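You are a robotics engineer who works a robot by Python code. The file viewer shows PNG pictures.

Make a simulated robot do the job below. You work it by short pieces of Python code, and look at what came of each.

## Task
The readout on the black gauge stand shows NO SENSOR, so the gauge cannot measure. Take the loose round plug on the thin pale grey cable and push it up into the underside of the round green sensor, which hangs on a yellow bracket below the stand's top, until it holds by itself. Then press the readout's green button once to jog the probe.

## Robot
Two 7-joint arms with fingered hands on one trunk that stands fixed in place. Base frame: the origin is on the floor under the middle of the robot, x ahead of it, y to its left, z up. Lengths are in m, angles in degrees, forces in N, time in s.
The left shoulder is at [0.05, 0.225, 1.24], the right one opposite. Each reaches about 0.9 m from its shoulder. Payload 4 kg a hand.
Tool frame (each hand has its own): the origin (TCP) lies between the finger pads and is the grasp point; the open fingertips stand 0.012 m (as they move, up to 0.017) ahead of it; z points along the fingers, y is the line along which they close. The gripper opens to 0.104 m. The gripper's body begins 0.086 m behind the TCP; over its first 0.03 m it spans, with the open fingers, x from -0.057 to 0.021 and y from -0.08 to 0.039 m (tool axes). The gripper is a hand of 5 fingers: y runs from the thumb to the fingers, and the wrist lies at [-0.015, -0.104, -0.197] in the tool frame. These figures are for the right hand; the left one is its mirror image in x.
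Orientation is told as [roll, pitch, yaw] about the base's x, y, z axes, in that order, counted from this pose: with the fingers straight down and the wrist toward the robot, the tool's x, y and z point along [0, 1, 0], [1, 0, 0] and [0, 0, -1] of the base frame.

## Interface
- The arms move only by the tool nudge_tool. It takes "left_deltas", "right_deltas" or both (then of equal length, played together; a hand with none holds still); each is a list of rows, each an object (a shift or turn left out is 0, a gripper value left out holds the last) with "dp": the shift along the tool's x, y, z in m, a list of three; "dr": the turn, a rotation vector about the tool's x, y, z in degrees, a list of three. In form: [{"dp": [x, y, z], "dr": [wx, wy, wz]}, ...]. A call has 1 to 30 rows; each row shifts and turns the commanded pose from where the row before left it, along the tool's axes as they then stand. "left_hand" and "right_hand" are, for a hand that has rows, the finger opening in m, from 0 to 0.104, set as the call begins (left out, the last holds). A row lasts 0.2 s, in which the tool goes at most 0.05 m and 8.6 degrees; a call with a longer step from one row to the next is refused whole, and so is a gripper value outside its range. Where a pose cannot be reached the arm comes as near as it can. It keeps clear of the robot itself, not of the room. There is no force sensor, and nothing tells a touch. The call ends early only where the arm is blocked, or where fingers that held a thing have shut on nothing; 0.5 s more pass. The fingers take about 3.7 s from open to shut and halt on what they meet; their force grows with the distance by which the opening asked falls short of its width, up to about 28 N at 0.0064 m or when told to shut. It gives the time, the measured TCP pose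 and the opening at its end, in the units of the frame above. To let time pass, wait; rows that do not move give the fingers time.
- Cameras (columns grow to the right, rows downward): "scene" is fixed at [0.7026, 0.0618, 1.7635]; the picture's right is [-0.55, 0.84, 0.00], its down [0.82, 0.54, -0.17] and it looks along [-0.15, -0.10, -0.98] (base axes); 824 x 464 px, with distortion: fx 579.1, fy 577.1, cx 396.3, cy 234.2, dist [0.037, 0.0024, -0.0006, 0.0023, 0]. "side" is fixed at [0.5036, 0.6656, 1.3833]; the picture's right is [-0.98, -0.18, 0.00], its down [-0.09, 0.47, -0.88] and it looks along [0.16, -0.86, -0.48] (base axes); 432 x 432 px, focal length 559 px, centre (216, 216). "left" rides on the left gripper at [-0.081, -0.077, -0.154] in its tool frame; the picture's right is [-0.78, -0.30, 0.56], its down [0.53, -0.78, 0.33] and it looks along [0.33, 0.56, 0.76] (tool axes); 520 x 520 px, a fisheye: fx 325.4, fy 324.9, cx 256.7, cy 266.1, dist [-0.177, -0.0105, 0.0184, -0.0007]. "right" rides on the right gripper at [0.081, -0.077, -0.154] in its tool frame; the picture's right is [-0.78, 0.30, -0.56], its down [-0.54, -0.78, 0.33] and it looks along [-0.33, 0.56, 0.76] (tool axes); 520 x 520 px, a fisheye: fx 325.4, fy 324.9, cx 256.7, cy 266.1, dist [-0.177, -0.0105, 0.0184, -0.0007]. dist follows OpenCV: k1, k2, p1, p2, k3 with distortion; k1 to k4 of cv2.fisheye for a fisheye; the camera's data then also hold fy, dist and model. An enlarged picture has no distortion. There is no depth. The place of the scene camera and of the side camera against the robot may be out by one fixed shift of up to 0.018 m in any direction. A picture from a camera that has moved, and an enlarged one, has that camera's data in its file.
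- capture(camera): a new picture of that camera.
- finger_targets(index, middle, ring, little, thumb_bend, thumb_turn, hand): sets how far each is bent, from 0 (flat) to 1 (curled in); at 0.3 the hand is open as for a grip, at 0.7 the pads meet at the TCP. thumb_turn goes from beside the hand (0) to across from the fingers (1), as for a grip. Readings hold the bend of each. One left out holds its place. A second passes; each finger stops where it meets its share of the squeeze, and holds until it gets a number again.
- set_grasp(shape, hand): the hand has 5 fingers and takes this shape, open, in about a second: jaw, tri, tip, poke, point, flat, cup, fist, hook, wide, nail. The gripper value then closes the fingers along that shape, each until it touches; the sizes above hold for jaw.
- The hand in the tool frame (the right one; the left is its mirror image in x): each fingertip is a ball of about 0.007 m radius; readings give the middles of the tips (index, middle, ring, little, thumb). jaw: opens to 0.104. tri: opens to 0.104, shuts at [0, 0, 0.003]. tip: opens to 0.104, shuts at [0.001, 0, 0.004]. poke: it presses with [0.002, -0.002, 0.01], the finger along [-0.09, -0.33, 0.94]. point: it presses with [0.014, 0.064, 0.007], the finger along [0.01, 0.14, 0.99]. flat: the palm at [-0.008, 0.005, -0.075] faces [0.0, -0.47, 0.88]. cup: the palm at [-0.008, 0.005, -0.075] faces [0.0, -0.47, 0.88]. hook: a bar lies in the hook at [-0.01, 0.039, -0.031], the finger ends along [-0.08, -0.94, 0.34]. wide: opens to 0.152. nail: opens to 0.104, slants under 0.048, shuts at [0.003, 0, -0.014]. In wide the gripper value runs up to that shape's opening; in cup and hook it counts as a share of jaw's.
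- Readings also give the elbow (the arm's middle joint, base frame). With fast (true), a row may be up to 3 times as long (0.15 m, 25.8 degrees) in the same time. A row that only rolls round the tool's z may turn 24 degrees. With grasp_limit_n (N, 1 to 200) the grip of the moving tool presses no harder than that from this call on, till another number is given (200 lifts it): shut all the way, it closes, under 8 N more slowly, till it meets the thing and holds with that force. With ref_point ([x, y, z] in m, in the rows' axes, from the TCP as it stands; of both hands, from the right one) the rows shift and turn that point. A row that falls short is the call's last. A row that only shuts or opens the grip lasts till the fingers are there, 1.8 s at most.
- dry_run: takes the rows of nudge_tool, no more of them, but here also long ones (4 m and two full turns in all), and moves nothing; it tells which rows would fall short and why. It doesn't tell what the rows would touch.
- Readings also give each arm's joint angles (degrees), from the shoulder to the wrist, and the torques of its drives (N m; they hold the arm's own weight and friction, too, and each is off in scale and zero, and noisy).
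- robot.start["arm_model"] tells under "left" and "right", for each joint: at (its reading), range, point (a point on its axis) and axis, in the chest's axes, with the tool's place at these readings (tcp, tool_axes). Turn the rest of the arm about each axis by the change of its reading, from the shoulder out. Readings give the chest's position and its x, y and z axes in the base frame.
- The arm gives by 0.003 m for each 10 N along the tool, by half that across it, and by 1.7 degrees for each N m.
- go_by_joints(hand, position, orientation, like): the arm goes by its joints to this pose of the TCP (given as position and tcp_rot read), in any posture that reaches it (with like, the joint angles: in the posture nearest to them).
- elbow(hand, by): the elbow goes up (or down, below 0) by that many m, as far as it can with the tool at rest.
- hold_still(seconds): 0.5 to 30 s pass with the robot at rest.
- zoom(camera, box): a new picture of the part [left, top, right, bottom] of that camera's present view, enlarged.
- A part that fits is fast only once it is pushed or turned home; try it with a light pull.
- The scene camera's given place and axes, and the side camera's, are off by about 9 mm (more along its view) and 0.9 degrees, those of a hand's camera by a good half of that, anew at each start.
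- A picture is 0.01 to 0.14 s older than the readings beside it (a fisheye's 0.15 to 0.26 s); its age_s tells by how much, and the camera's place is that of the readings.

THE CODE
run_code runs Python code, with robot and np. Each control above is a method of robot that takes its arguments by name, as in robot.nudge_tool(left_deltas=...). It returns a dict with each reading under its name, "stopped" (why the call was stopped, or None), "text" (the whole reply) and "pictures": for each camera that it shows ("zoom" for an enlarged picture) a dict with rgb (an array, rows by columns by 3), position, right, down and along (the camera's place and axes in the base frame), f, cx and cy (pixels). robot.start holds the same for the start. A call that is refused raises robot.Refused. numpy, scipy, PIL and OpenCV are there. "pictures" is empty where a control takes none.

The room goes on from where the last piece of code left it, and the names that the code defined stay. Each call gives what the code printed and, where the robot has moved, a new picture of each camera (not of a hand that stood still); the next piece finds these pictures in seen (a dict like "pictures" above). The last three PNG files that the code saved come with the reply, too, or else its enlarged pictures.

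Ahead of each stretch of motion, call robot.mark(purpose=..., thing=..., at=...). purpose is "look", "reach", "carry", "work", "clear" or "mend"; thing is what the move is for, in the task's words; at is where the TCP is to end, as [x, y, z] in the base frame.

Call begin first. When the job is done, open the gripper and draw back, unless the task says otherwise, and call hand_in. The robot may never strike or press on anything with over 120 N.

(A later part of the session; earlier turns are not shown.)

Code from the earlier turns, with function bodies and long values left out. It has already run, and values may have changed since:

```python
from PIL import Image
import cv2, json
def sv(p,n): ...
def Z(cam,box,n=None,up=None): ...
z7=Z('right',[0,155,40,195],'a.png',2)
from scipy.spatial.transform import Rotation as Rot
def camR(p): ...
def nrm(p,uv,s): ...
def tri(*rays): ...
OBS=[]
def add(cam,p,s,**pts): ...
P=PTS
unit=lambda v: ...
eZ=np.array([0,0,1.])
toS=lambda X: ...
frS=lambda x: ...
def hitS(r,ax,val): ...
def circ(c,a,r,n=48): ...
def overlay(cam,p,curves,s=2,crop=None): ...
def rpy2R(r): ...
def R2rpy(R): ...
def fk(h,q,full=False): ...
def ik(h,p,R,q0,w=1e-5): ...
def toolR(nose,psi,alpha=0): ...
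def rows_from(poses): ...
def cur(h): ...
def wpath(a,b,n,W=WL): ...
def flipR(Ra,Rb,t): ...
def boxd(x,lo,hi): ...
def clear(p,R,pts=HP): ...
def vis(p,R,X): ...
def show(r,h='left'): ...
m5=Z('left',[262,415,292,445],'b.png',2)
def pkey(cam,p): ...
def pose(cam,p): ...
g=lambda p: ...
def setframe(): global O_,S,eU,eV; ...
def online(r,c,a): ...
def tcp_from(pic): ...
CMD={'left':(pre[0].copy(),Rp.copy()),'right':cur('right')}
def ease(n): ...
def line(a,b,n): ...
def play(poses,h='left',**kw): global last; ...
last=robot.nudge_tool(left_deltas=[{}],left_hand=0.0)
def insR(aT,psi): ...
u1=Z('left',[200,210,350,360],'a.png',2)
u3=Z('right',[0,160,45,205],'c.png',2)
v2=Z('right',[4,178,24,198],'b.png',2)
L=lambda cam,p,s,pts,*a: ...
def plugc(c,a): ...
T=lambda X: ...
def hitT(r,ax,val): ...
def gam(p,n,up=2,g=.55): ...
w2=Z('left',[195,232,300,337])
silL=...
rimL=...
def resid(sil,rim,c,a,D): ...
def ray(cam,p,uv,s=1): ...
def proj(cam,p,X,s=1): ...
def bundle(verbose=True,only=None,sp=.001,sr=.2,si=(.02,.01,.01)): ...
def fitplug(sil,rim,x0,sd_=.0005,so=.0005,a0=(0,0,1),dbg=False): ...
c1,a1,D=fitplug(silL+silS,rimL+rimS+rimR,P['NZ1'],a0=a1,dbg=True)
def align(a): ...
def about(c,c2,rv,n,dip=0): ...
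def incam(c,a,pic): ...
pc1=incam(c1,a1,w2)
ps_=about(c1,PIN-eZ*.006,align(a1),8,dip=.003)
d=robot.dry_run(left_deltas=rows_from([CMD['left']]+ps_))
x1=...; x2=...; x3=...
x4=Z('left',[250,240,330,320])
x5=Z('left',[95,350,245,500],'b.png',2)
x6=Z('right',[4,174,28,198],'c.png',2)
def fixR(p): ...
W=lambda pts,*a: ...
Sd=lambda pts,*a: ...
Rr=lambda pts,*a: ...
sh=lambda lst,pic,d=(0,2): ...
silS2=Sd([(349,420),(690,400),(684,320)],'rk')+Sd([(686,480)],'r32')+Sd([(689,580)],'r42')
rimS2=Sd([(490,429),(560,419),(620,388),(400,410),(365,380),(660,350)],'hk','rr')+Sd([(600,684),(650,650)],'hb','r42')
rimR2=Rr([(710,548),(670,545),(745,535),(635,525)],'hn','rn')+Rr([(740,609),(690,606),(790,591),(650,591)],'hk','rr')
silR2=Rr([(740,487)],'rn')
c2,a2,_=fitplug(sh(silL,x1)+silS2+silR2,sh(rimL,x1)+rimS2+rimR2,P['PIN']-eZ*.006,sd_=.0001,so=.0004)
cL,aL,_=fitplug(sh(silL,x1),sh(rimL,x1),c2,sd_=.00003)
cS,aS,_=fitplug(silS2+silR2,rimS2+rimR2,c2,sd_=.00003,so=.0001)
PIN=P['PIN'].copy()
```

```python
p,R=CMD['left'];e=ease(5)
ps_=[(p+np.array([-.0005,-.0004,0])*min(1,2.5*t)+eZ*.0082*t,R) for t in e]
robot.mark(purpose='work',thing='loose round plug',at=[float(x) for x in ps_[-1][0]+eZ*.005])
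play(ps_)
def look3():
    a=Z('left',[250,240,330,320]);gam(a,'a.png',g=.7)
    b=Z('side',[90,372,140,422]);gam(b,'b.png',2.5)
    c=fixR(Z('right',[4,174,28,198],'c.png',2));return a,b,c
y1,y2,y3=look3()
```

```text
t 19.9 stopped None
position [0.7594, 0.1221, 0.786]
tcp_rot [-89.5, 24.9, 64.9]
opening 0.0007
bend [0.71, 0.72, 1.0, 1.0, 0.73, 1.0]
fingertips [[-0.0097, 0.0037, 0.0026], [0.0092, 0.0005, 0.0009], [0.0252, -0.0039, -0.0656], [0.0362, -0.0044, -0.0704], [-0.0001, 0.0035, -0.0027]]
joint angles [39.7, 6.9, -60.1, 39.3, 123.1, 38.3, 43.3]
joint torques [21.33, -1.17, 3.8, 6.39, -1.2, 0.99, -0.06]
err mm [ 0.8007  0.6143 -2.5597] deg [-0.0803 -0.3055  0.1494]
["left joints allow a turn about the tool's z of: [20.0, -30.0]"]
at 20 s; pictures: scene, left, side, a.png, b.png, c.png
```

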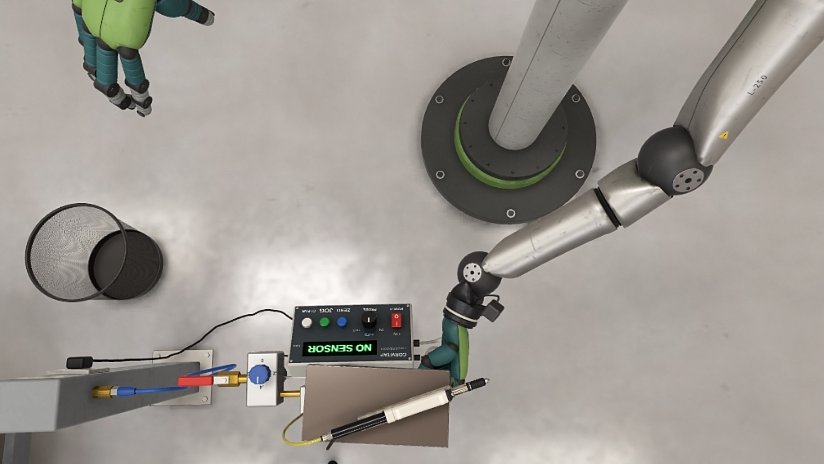

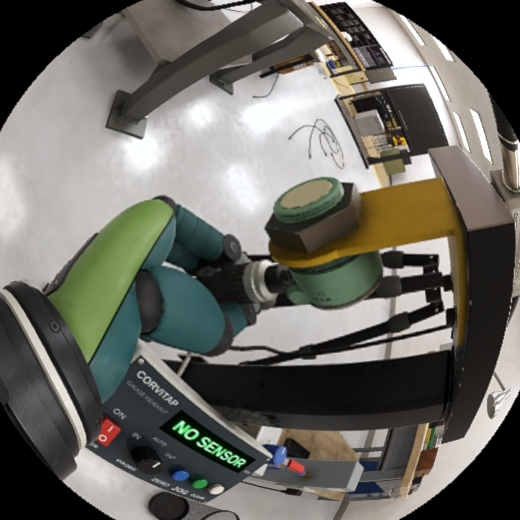

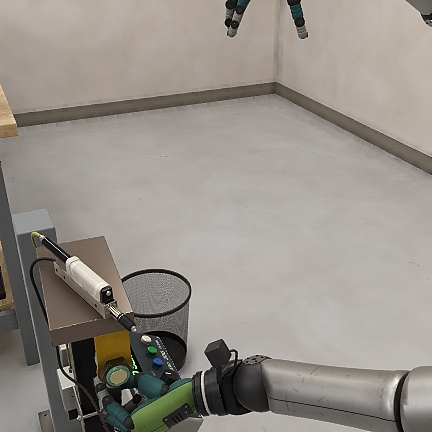

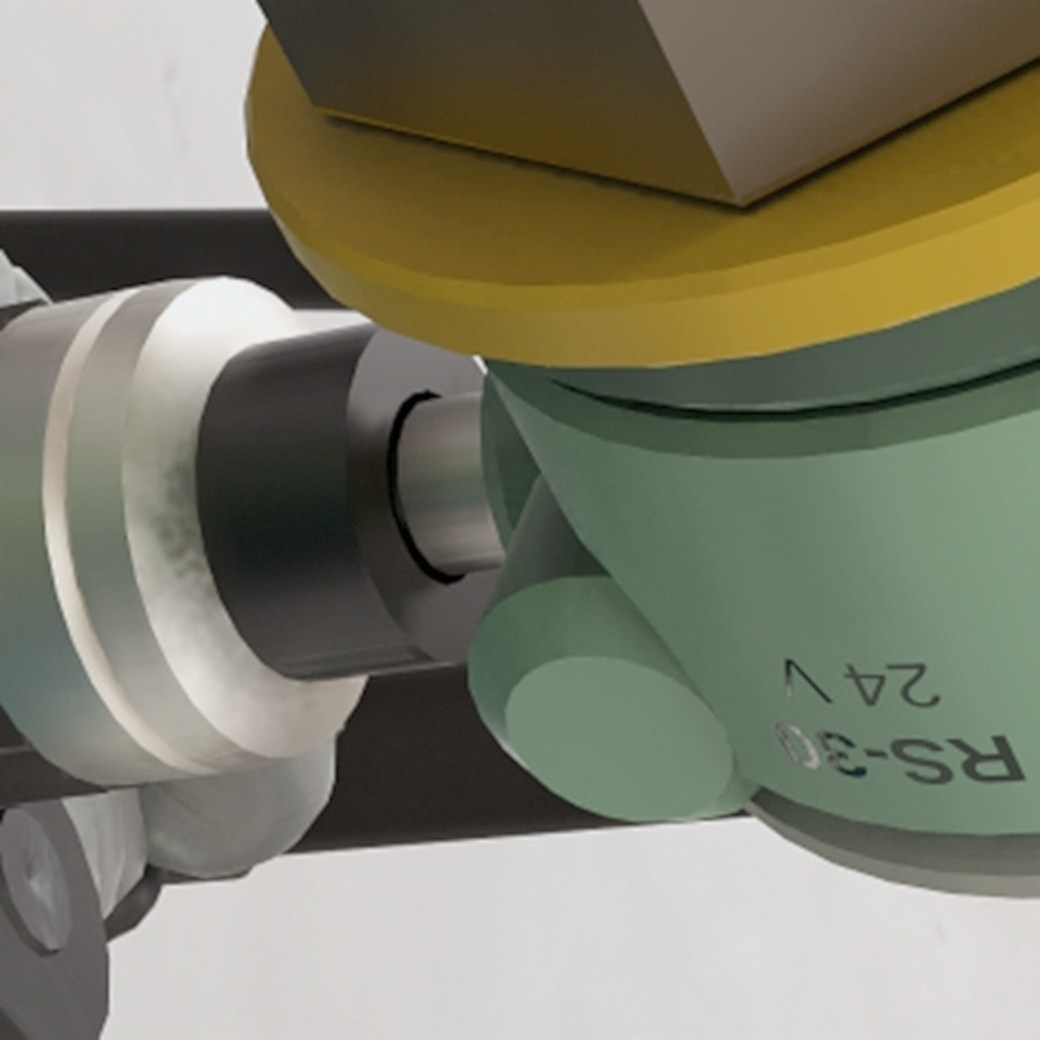

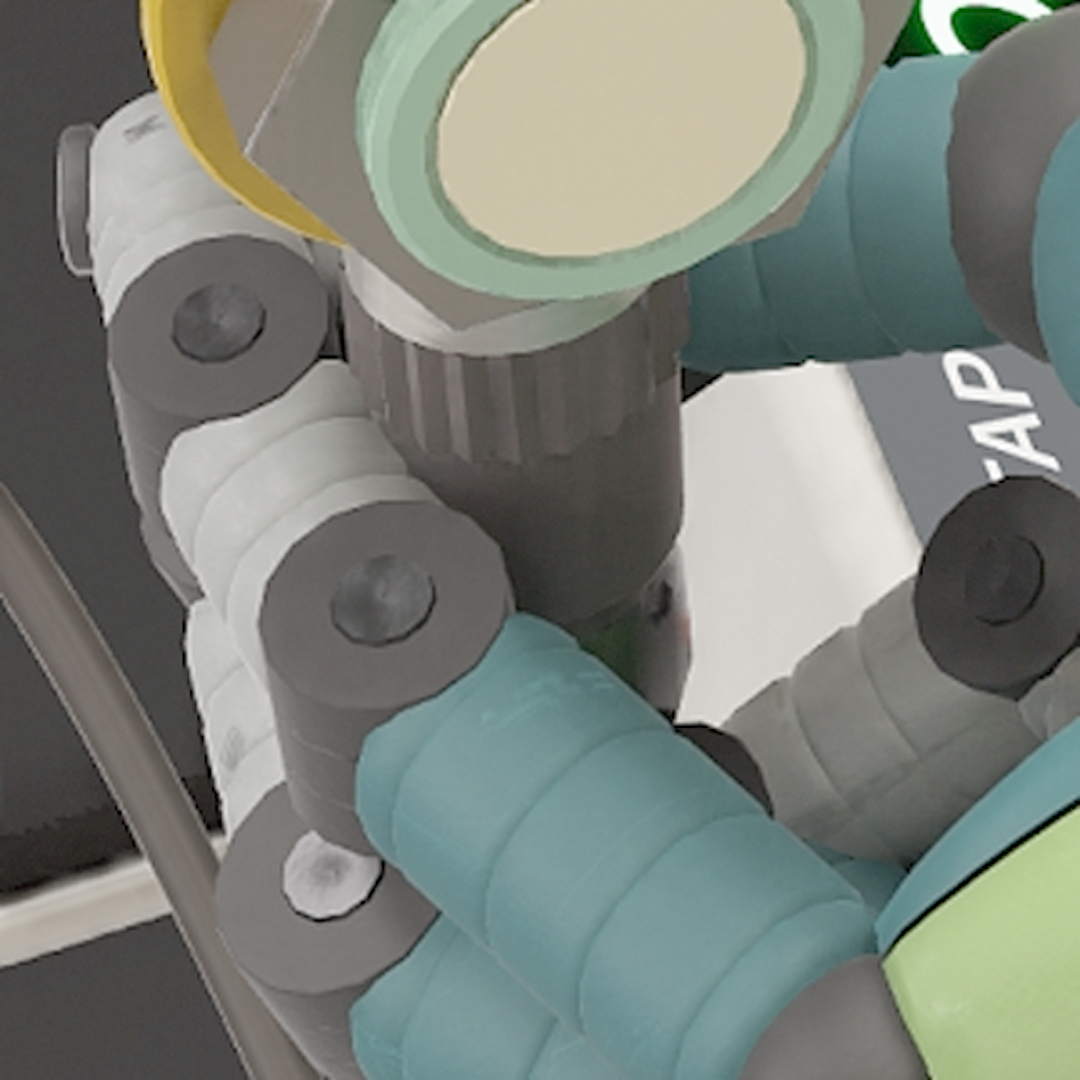

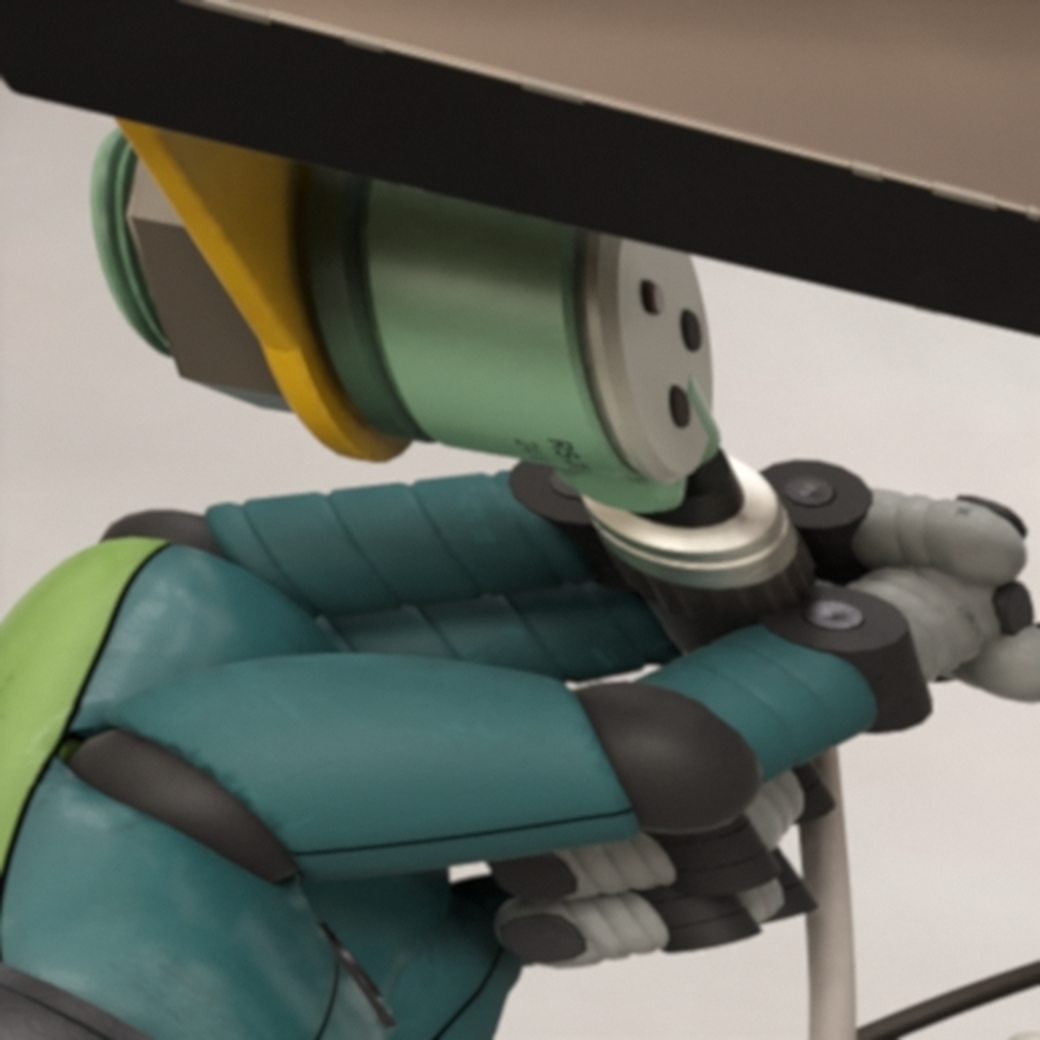

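```python
p,R=CMD['left']
play(line((p,R),(p+eZ*.004,R),4))
y1,y2,y3=look3()
```

```text
t 20.9 stopped None
position [0.7579, 0.1219, 0.7888]
tcp_rot [-89.6, 25.1, 64.9]
opening 0.0008
bend [0.71, 0.72, 1.0, 1.0, 0.73, 1.0]
fingertips [[-0.0097, 0.0037, 0.0026], [0.0092, 0.0005, 0.0009], [0.0252, -0.0039, -0.0656], [0.0362, -0.0044, -0.0704], [-0.0001, 0.0035, -0.0027]]
joint angles [39.3, 7.4, -59.8, 40.8, 123.6, 38.6, 42.5]
joint torques [25.53, -1.0, 5.24, 9.11, -2.04, 1.62, 0.05]
err mm [-0.6993  0.4143 -3.7597] deg [-0.2998 -0.3025  0.1923]
["left joints allow a turn about the tool's z of: [20.0, -30.0]"]
at 21 s; pictures: scene, side, a.png, b.png, c.png
```

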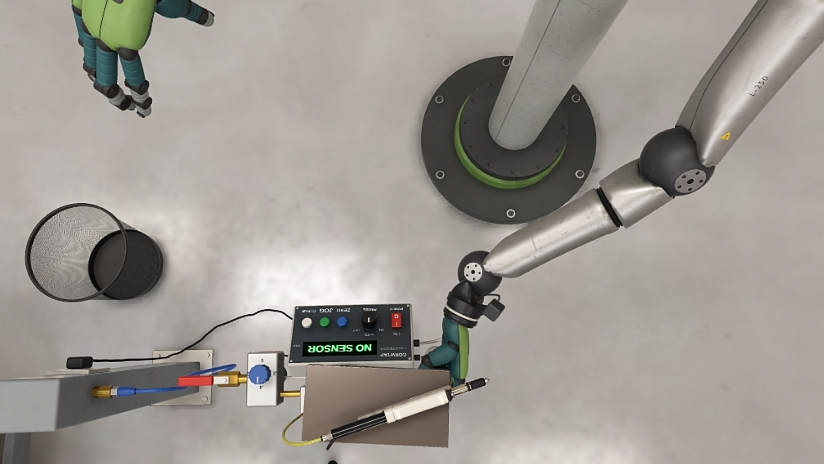

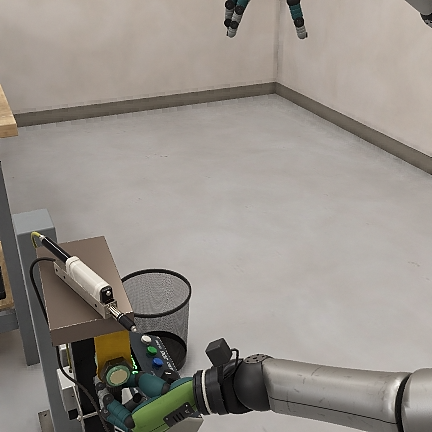

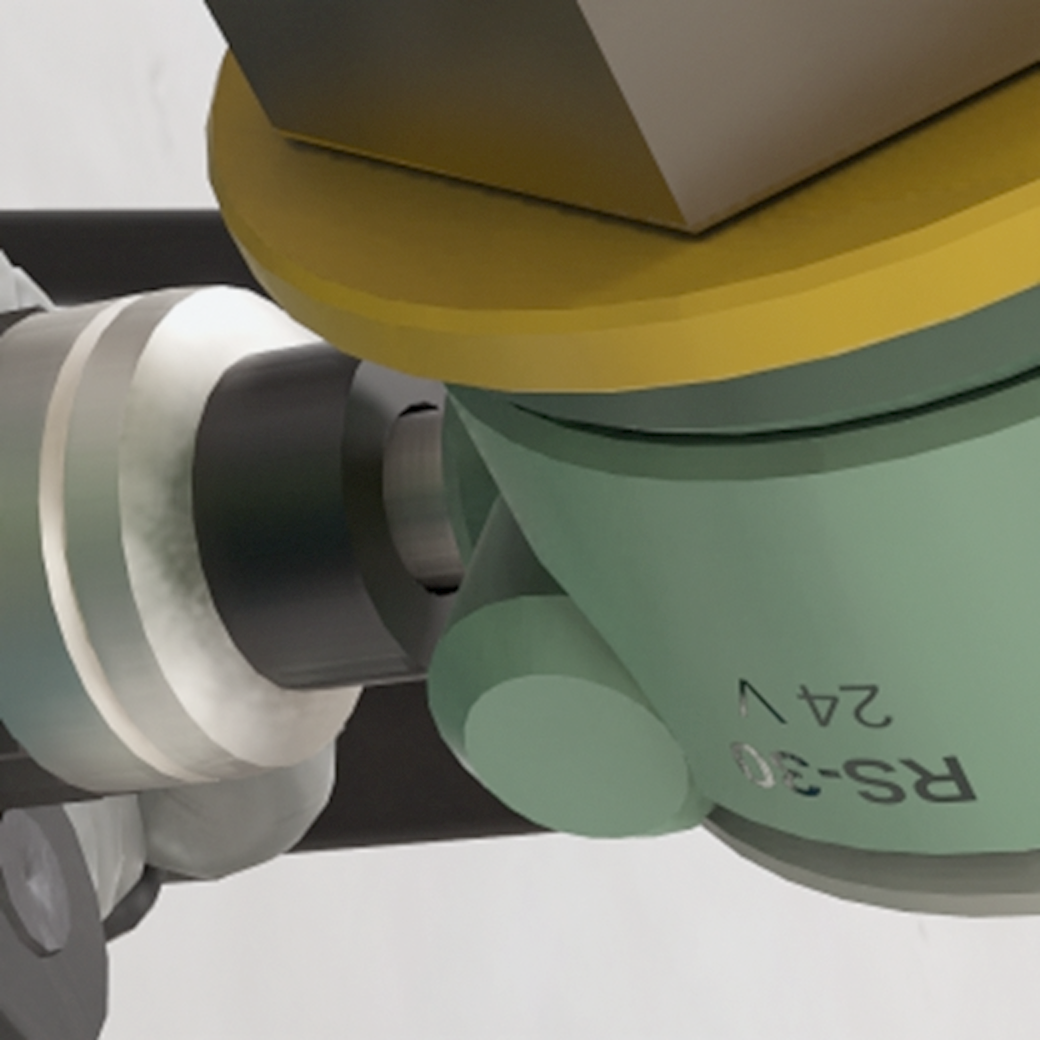

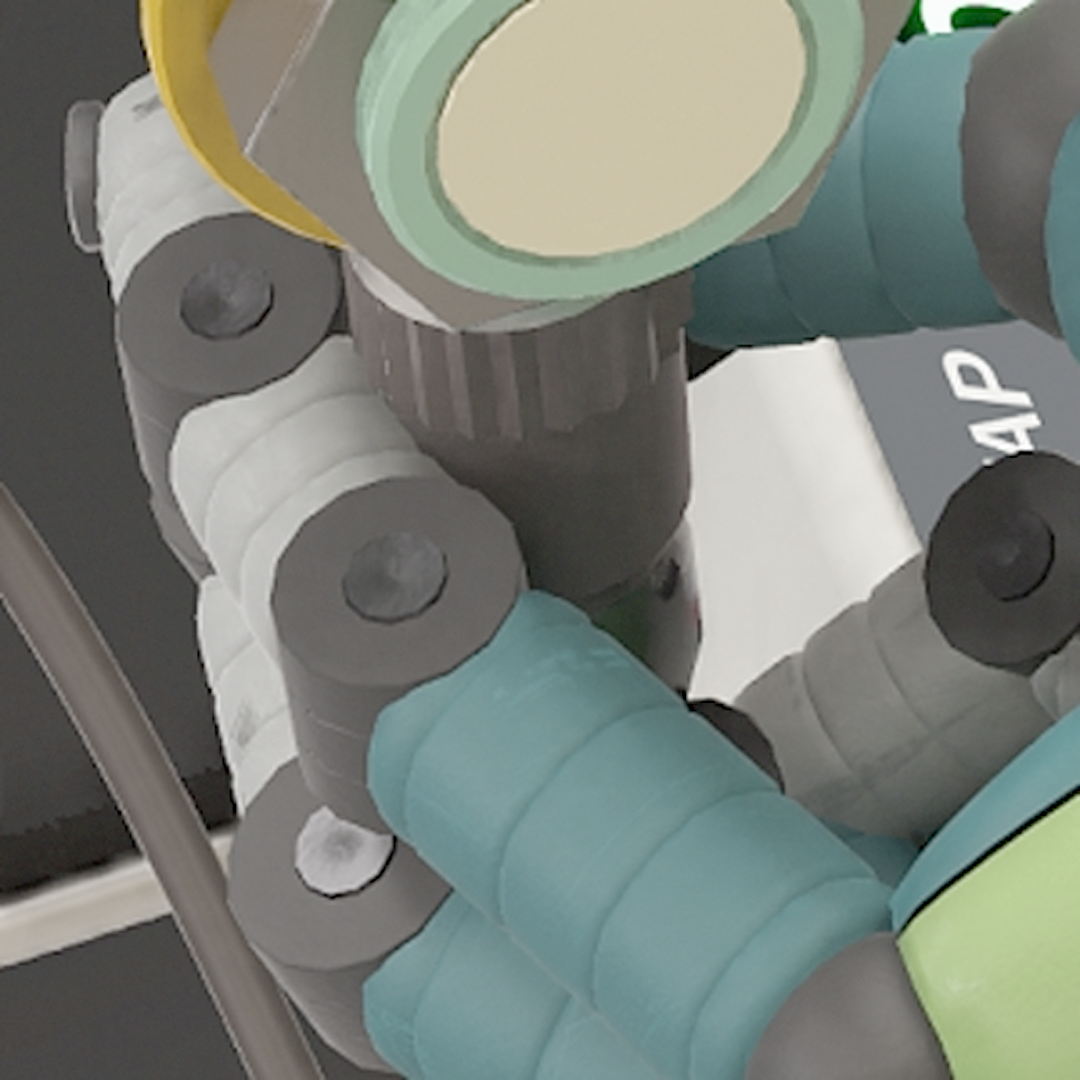

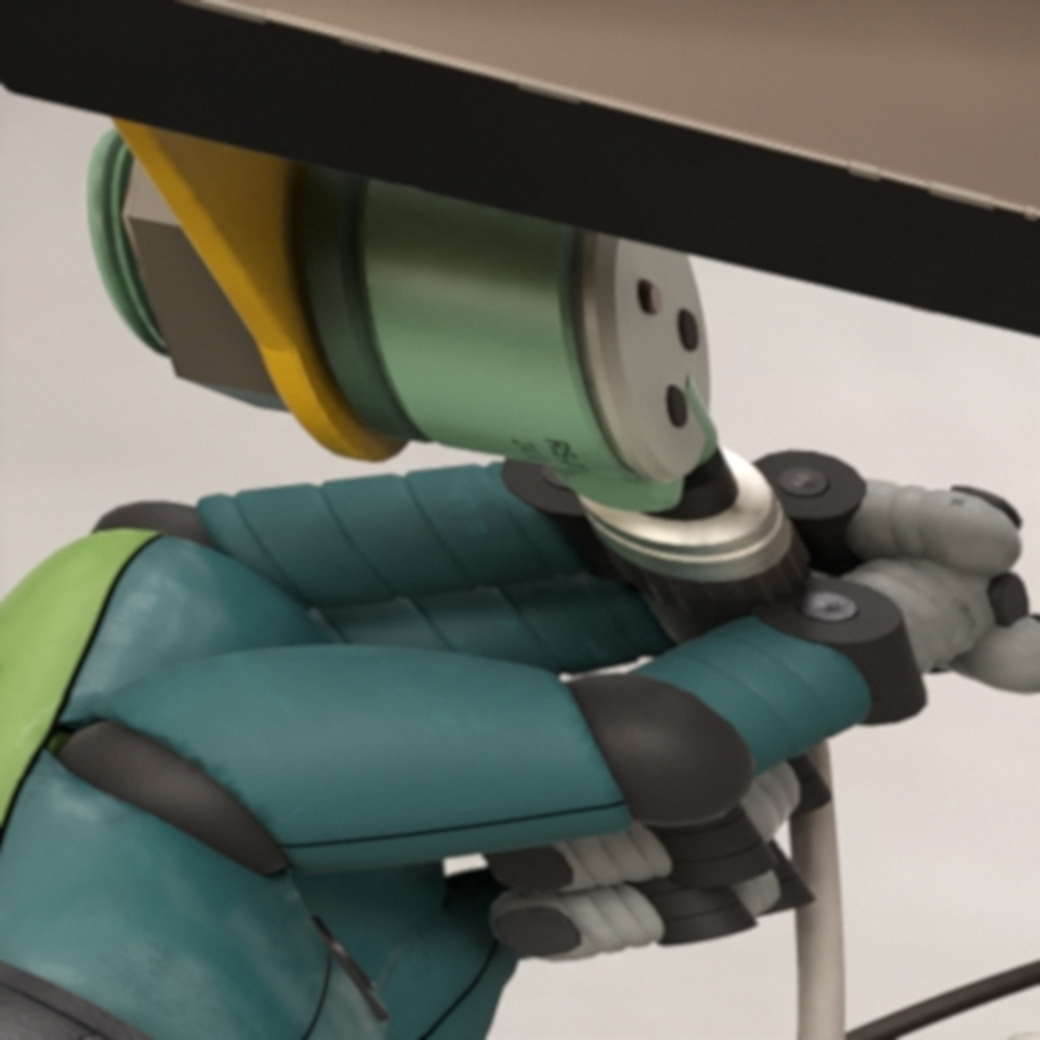

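```python
p,R=CMD['left']
play(line((p,R),(p+np.array([-.0004,-.0004,.0045]),R),4))
y1,y2,y3=look3()
```

```text
t 21.7 stopped None
position [0.7596, 0.122, 0.7928]
tcp_rot [-89.5, 25.3, 64.8]
opening 0.0008
bend [0.71, 0.72, 1.0, 1.0, 0.73, 1.0]
fingertips [[-0.0097, 0.0037, 0.0026], [0.0092, 0.0005, 0.0009], [0.0252, -0.0039, -0.0656], [0.0362, -0.0044, -0.0704], [-0.0001, 0.0035, -0.0027]]
joint angles [39.0, 8.0, -59.2, 42.7, 124.9, 38.7, 40.5]
joint torques [26.99, -1.59, 6.43, 11.07, -2.58, 1.88, -0.03]
err mm [ 1.4007  0.9143 -4.2597] deg [-0.4424 -0.135   0.0505]
["left joints allow a turn about the tool's z of: [30.0, -30.0]"]
at 22 s; pictures: scene, left, side, a.png, b.png, c.png
```

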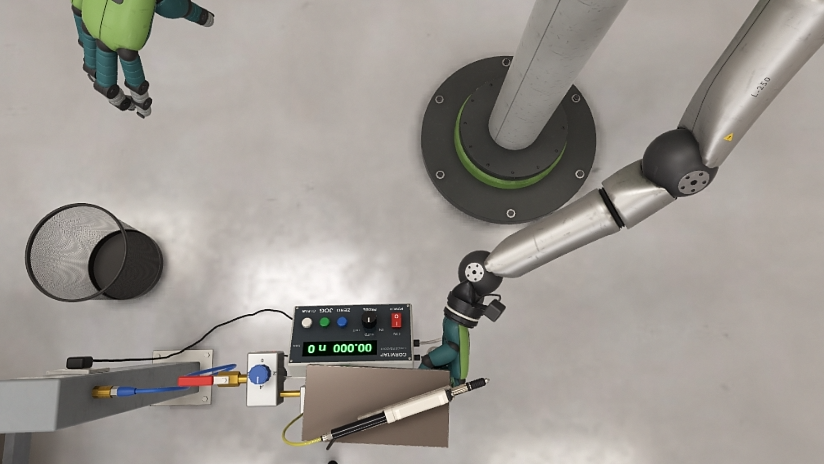

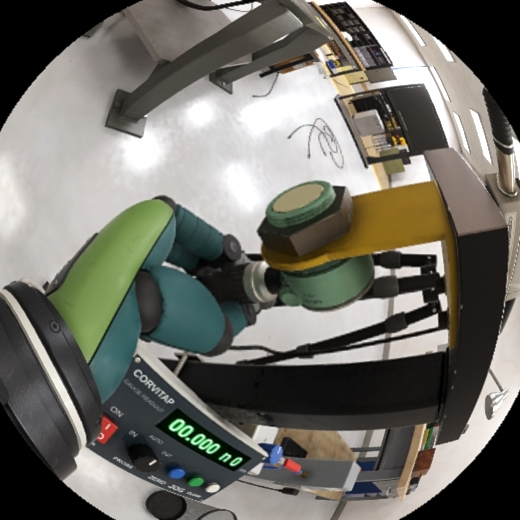

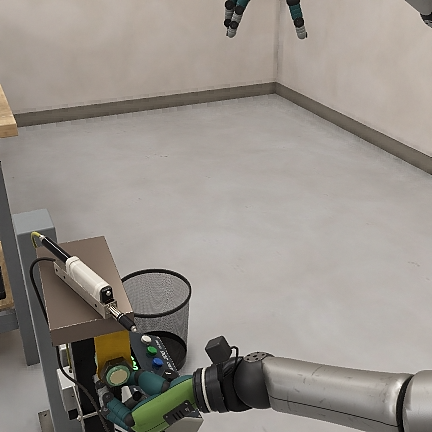

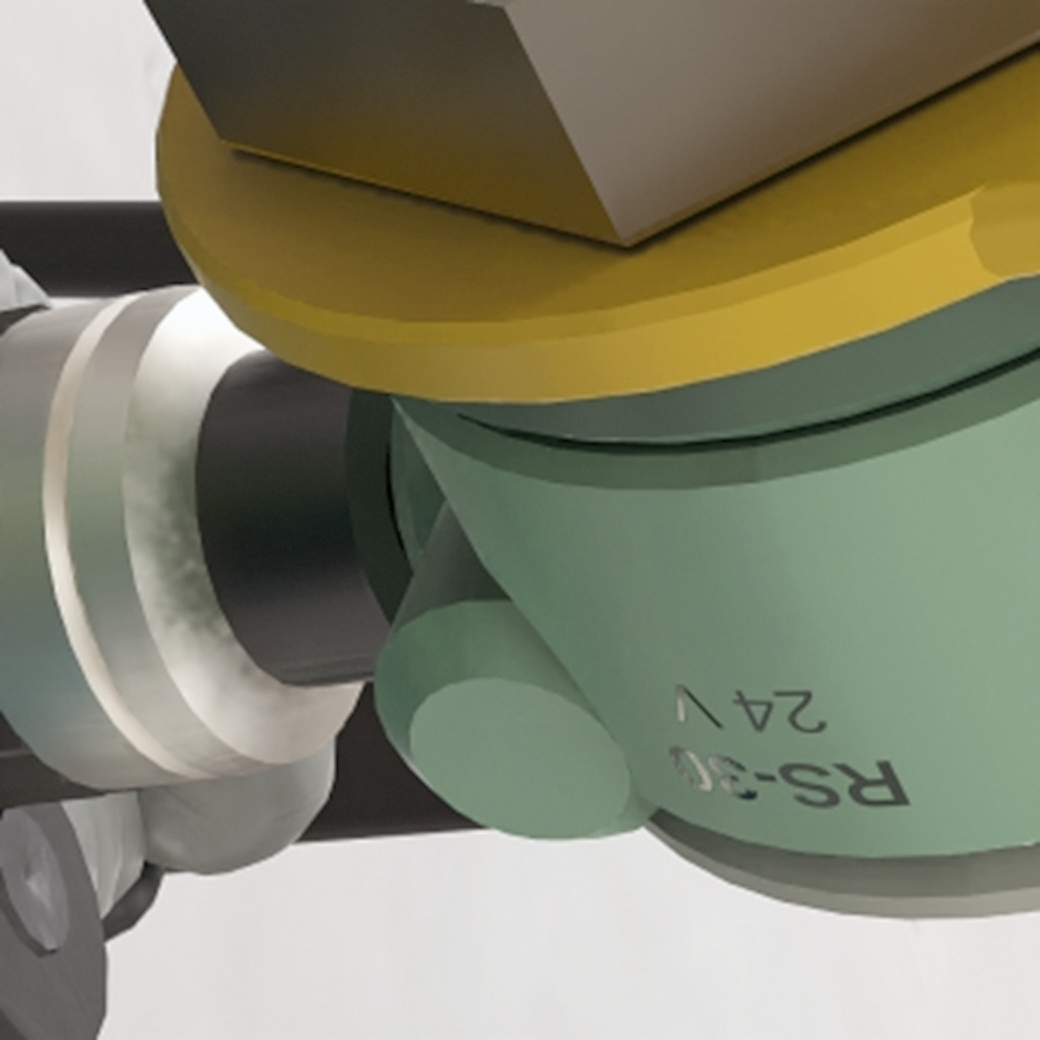

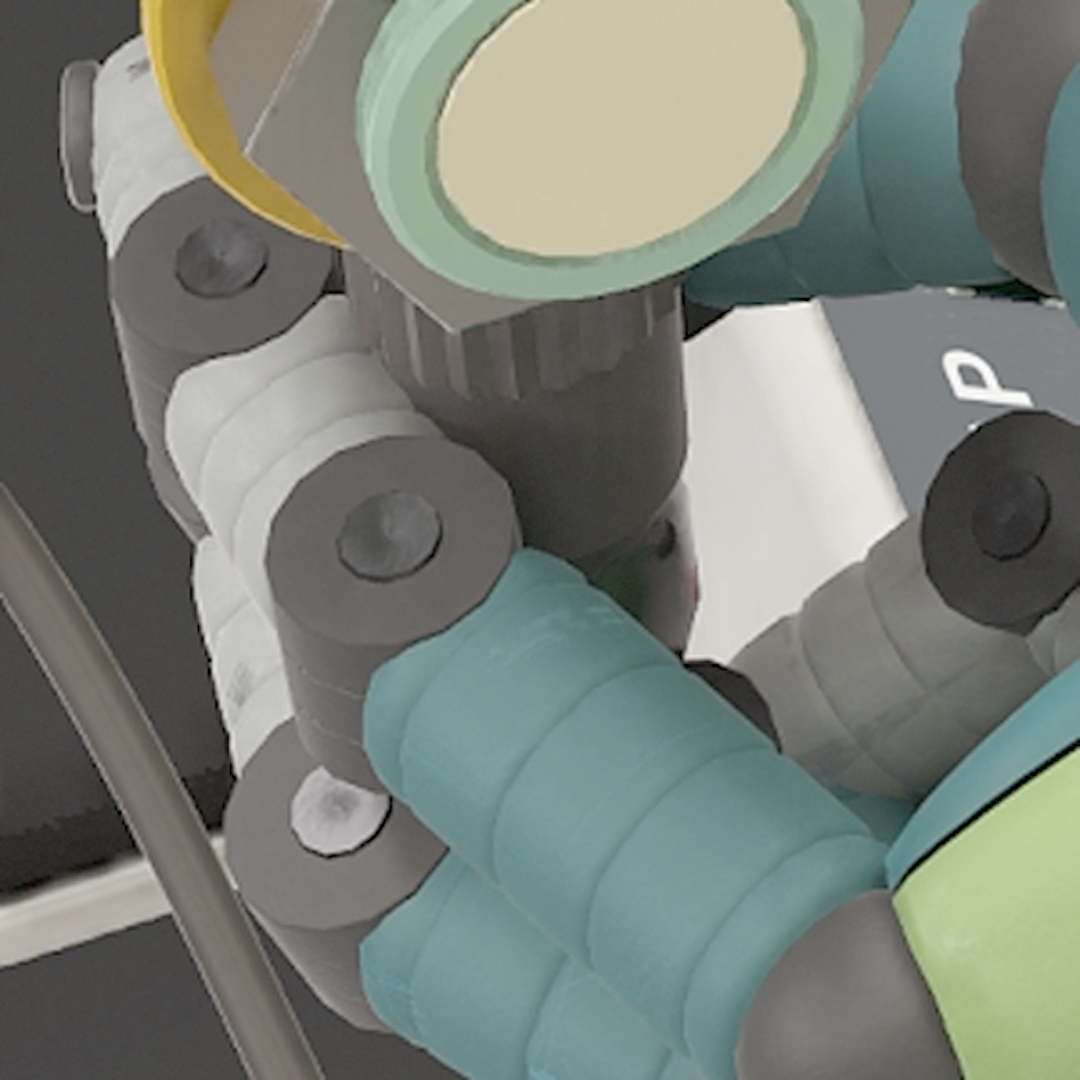

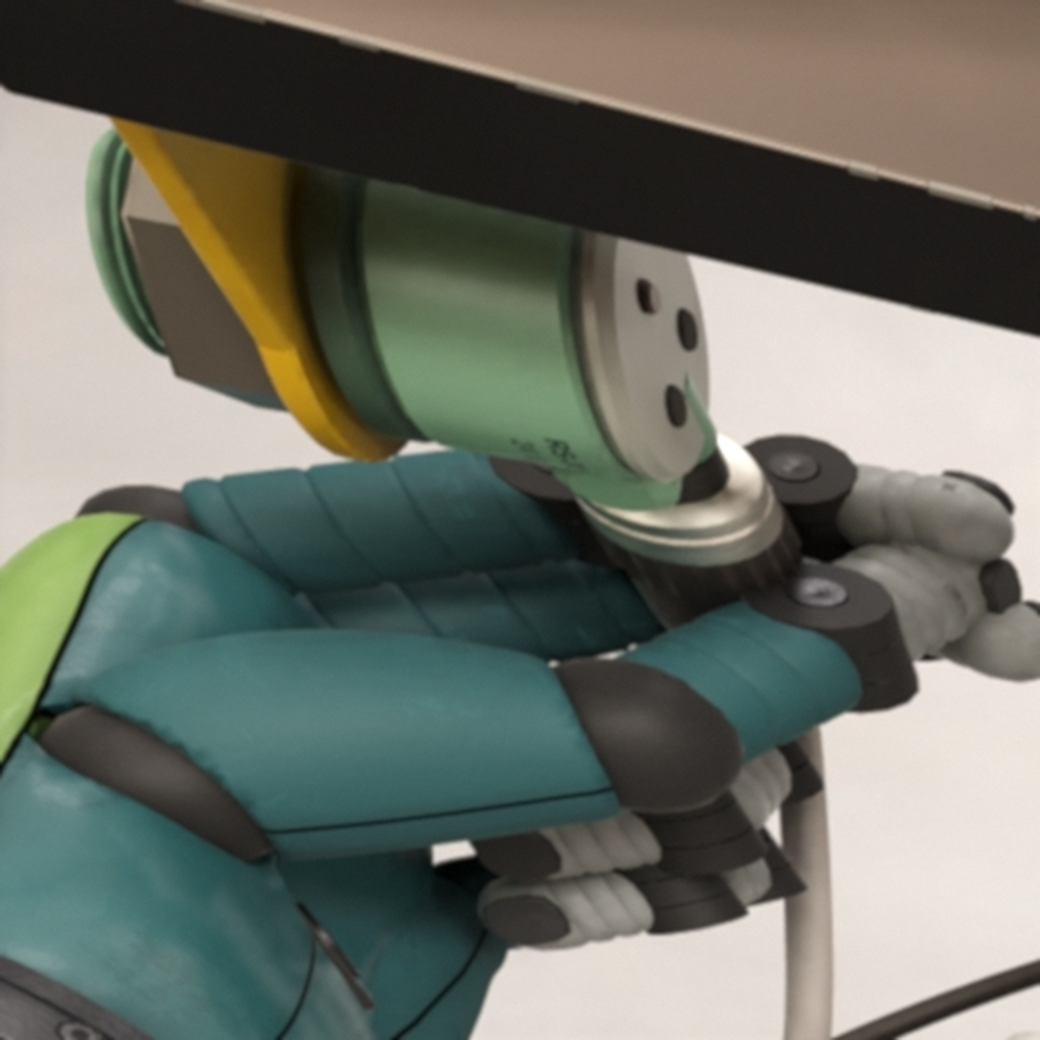

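```python
def track(a,b,box):
    x0,y0,x1_,y1_=[int(v/2.5) for v in box];A=cv2.resize(g(a)[y0:y1_,x0:x1_],None,fx=5,fy=5,interpolation=cv2.INTER_CUBIC);B=cv2.resize(g(b),None,fx=5,fy=5,interpolation=cv2.INTER_CUBIC)
    _,m,_,l=cv2.minMaxLoc(cv2.matchTemplate(B,A,cv2.TM_CCOEFF_NORMED));return (l[0]/5-x0)*2.5,(l[1]/5-y0)*2.5,round(m,2)
ref=y2;box=(410,335,670,420)
p,R=CMD['left']
play(line((p,R),(p+eZ*.0015,R),2))
home=Z('side',[90,372,140,422]);print('plug shift px (11 px/mm)',track(ref,home,box))
if abs(track(ref,home,box)[1])<7:
    p,R=CMD['left'];play(line((p,R),(p+np.array([.0002,.0002,-.0064]),R),4))
y1,y2,y3=look3();print('plug shift px',track(ref,y2,box),'hand',track(ref,y2,(320,470,460,600)))
```

```text
t 22.2 stopped None
position [0.7595, 0.122, 0.7929]
tcp_rot [-89.6, 25.4, 64.8]
opening 0.0008
bend [0.71, 0.72, 1.0, 1.0, 0.73, 1.0]
fingertips [[-0.0097, 0.0037, 0.0026], [0.0092, 0.0005, 0.0009], [0.0252, -0.0039, -0.0656], [0.0362, -0.0044, -0.0704], [-0.0001, 0.0035, -0.0027]]
joint angles [38.9, 8.1, -59.1, 42.8, 125.0, 38.7, 40.4]
joint torques [27.9, -1.59, 6.75, 10.99, -2.82, 1.93, 0.08]
err mm [ 1.3007  0.9143 -5.6597] deg [-0.5714 -0.1743  0.0933]
["left joints allow a turn about the tool's z of: [30.0, -30.0]"]
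plug shift px (11 px/mm) (0.0, -1.0000000000000142, 0.99)
t 23.3 stopped None
position [0.7586, 0.1214, 0.7919]
tcp_rot [-89.7, 25.1, 64.6]
opening 0.0007
bend [0.71, 0.72, 1.0, 1.0, 0.73, 1.0]
fingertips [[-0.0097, 0.0037, 0.0026], [0.0092, 0.0005, 0.0009], [0.0252, -0.0039, -0.0656], [0.0362, -0.0044, -0.0704], [-0.0001, 0.0035, -0.0027]]
joint angles [39.2, 7.5, -59.2, 41.4, 123.9, 38.5, 41.5]
joint torques [23.63, -1.56, 4.51, 8.79, -1.45, 0.85, -0.09]
err mm [ 0.2007  0.1143 -0.2597] deg [-0.3392 -0.3837 -0.0654]
["left joints allow a turn about the tool's z of: [20.0, -30.0]"]
plug shift px (-3.500000000000014, 0.4999999999999716, 0.96) hand (-8.500000000000014, -2.9999999999999716, 0.84)
at 23 s; pictures: scene, side, a.png, b.png, c.png
```

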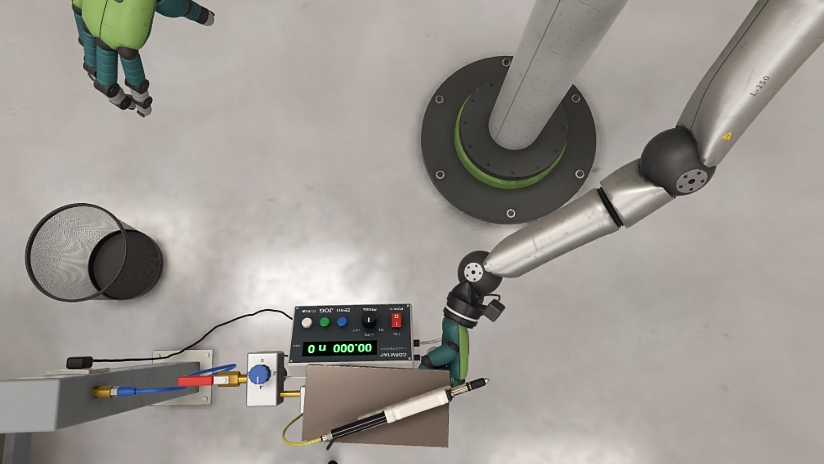

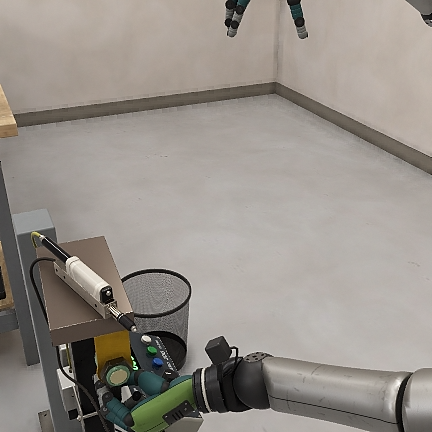

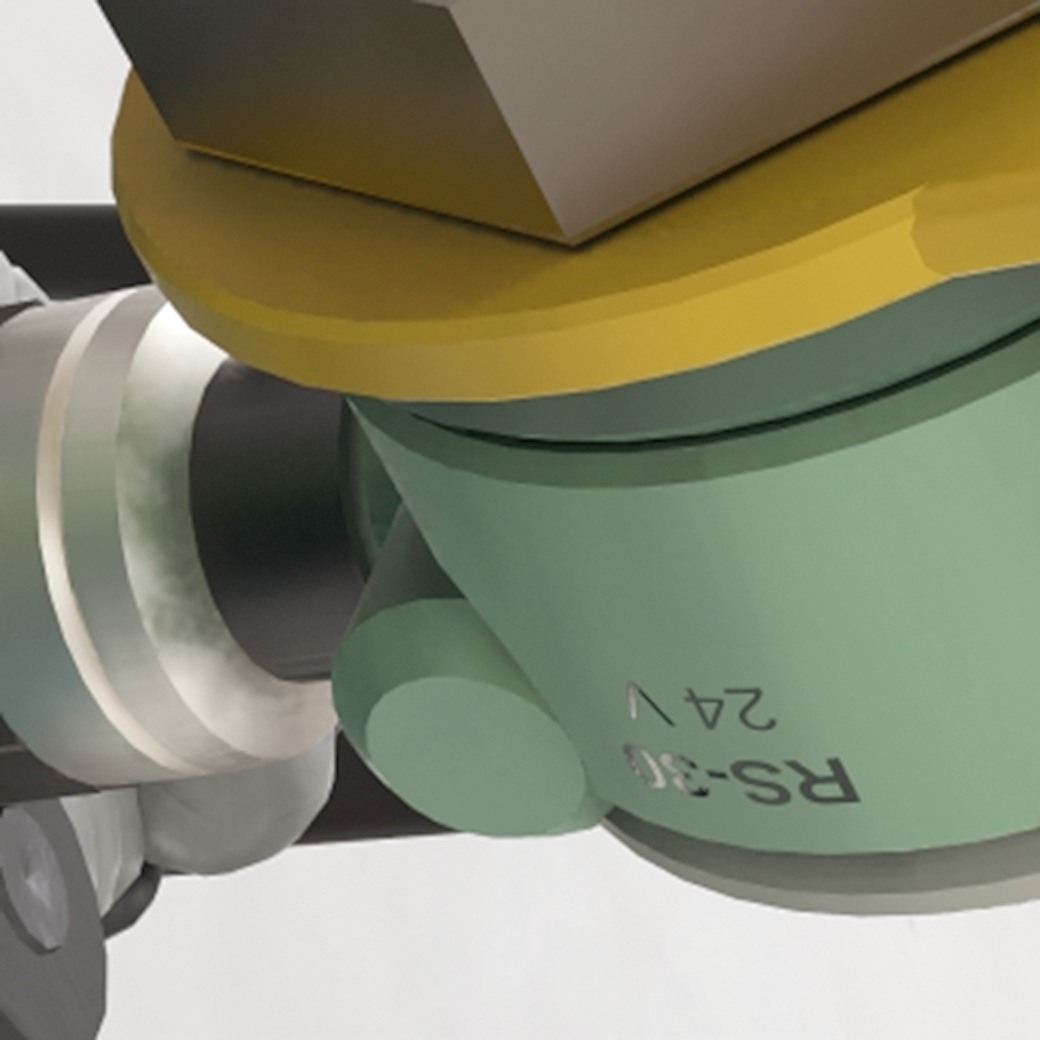

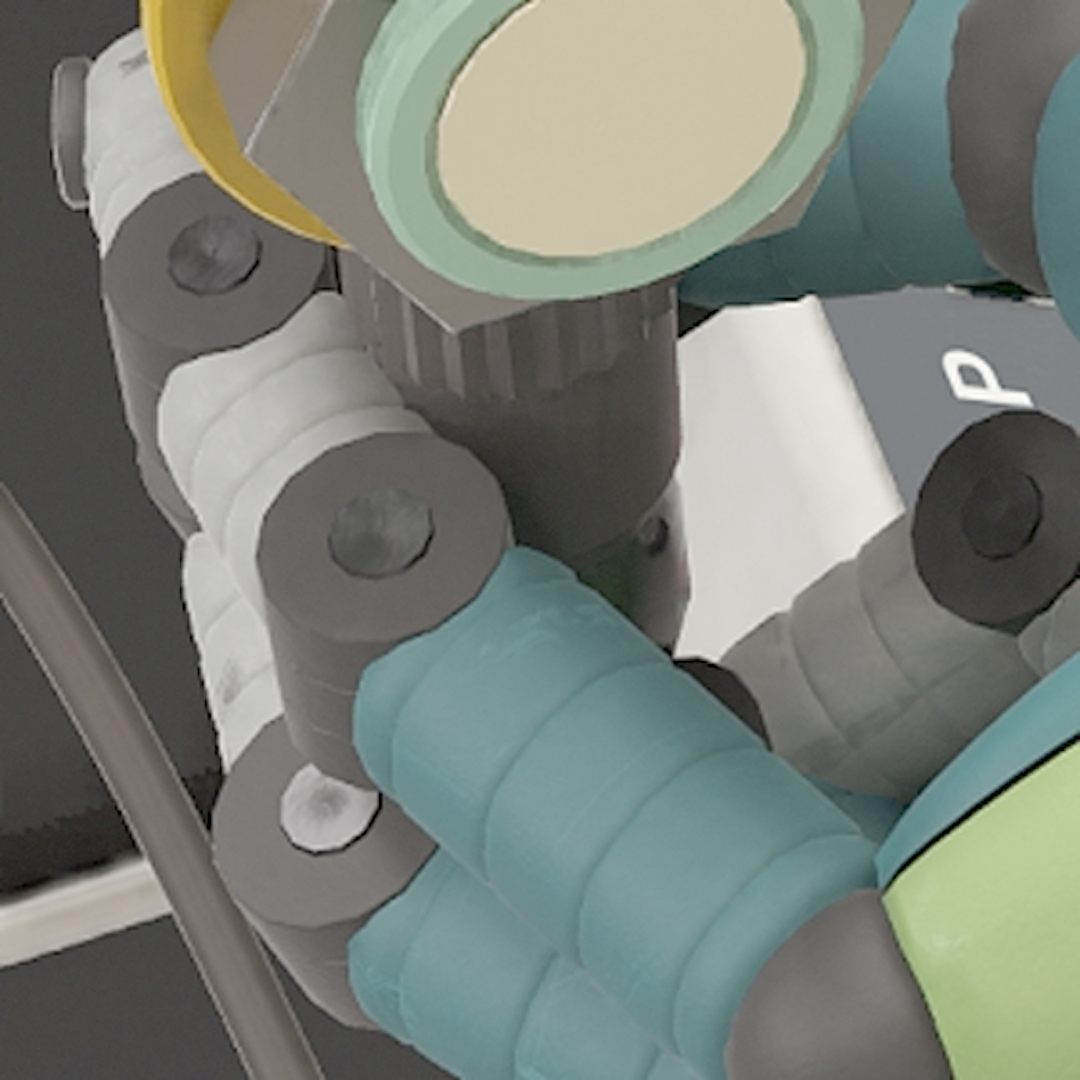

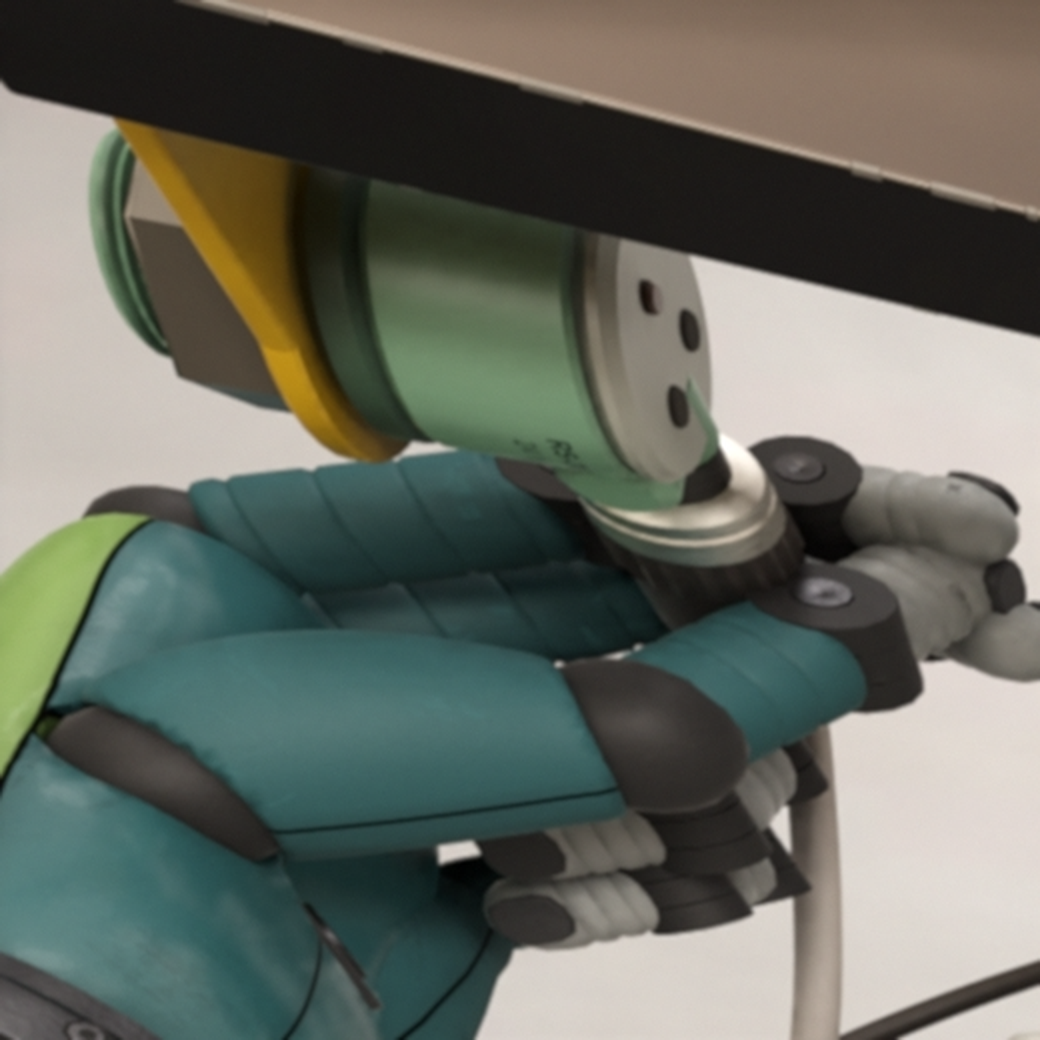

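```python
ref2=y2;p,R=CMD['left']
play(line((p,R),(p-eZ*.0014,R),2)+[(p-eZ*.0014,R)])
y1,y2,y3=look3();print('plug shift px',track(ref2,y2,box),'hand',track(ref2,y2,(320,470,460,600)))
```

```text
t 23.9 stopped None
position [0.7588, 0.1213, 0.7915]
tcp_rot [-89.7, 24.9, 64.8]
opening 0.0007
bend [0.71, 0.72, 1.0, 1.0, 0.73, 1.0]
fingertips [[-0.0097, 0.0037, 0.0026], [0.0092, 0.0005, 0.0009], [0.0252, -0.0039, -0.0656], [0.0362, -0.0044, -0.0704], [-0.0001, 0.0035, -0.0027]]
joint angles [39.3, 7.4, -59.2, 41.2, 124.0, 38.4, 41.1]
joint torques [18.38, -1.06, 4.11, 6.96, -0.9, 0.48, -0.19]
err mm [0.4007 0.0143 0.7403] deg [-0.1577 -0.4696  0.1337]
["left joints allow a turn about the tool's z of: [20.0, -30.0]"]
plug shift px (0.0, 0.4999999999999716, 0.99) hand (-2.5, -1.0000000000000142, 0.92)
at 24 s; pictures: scene, side, a.png, b.png, c.png
```

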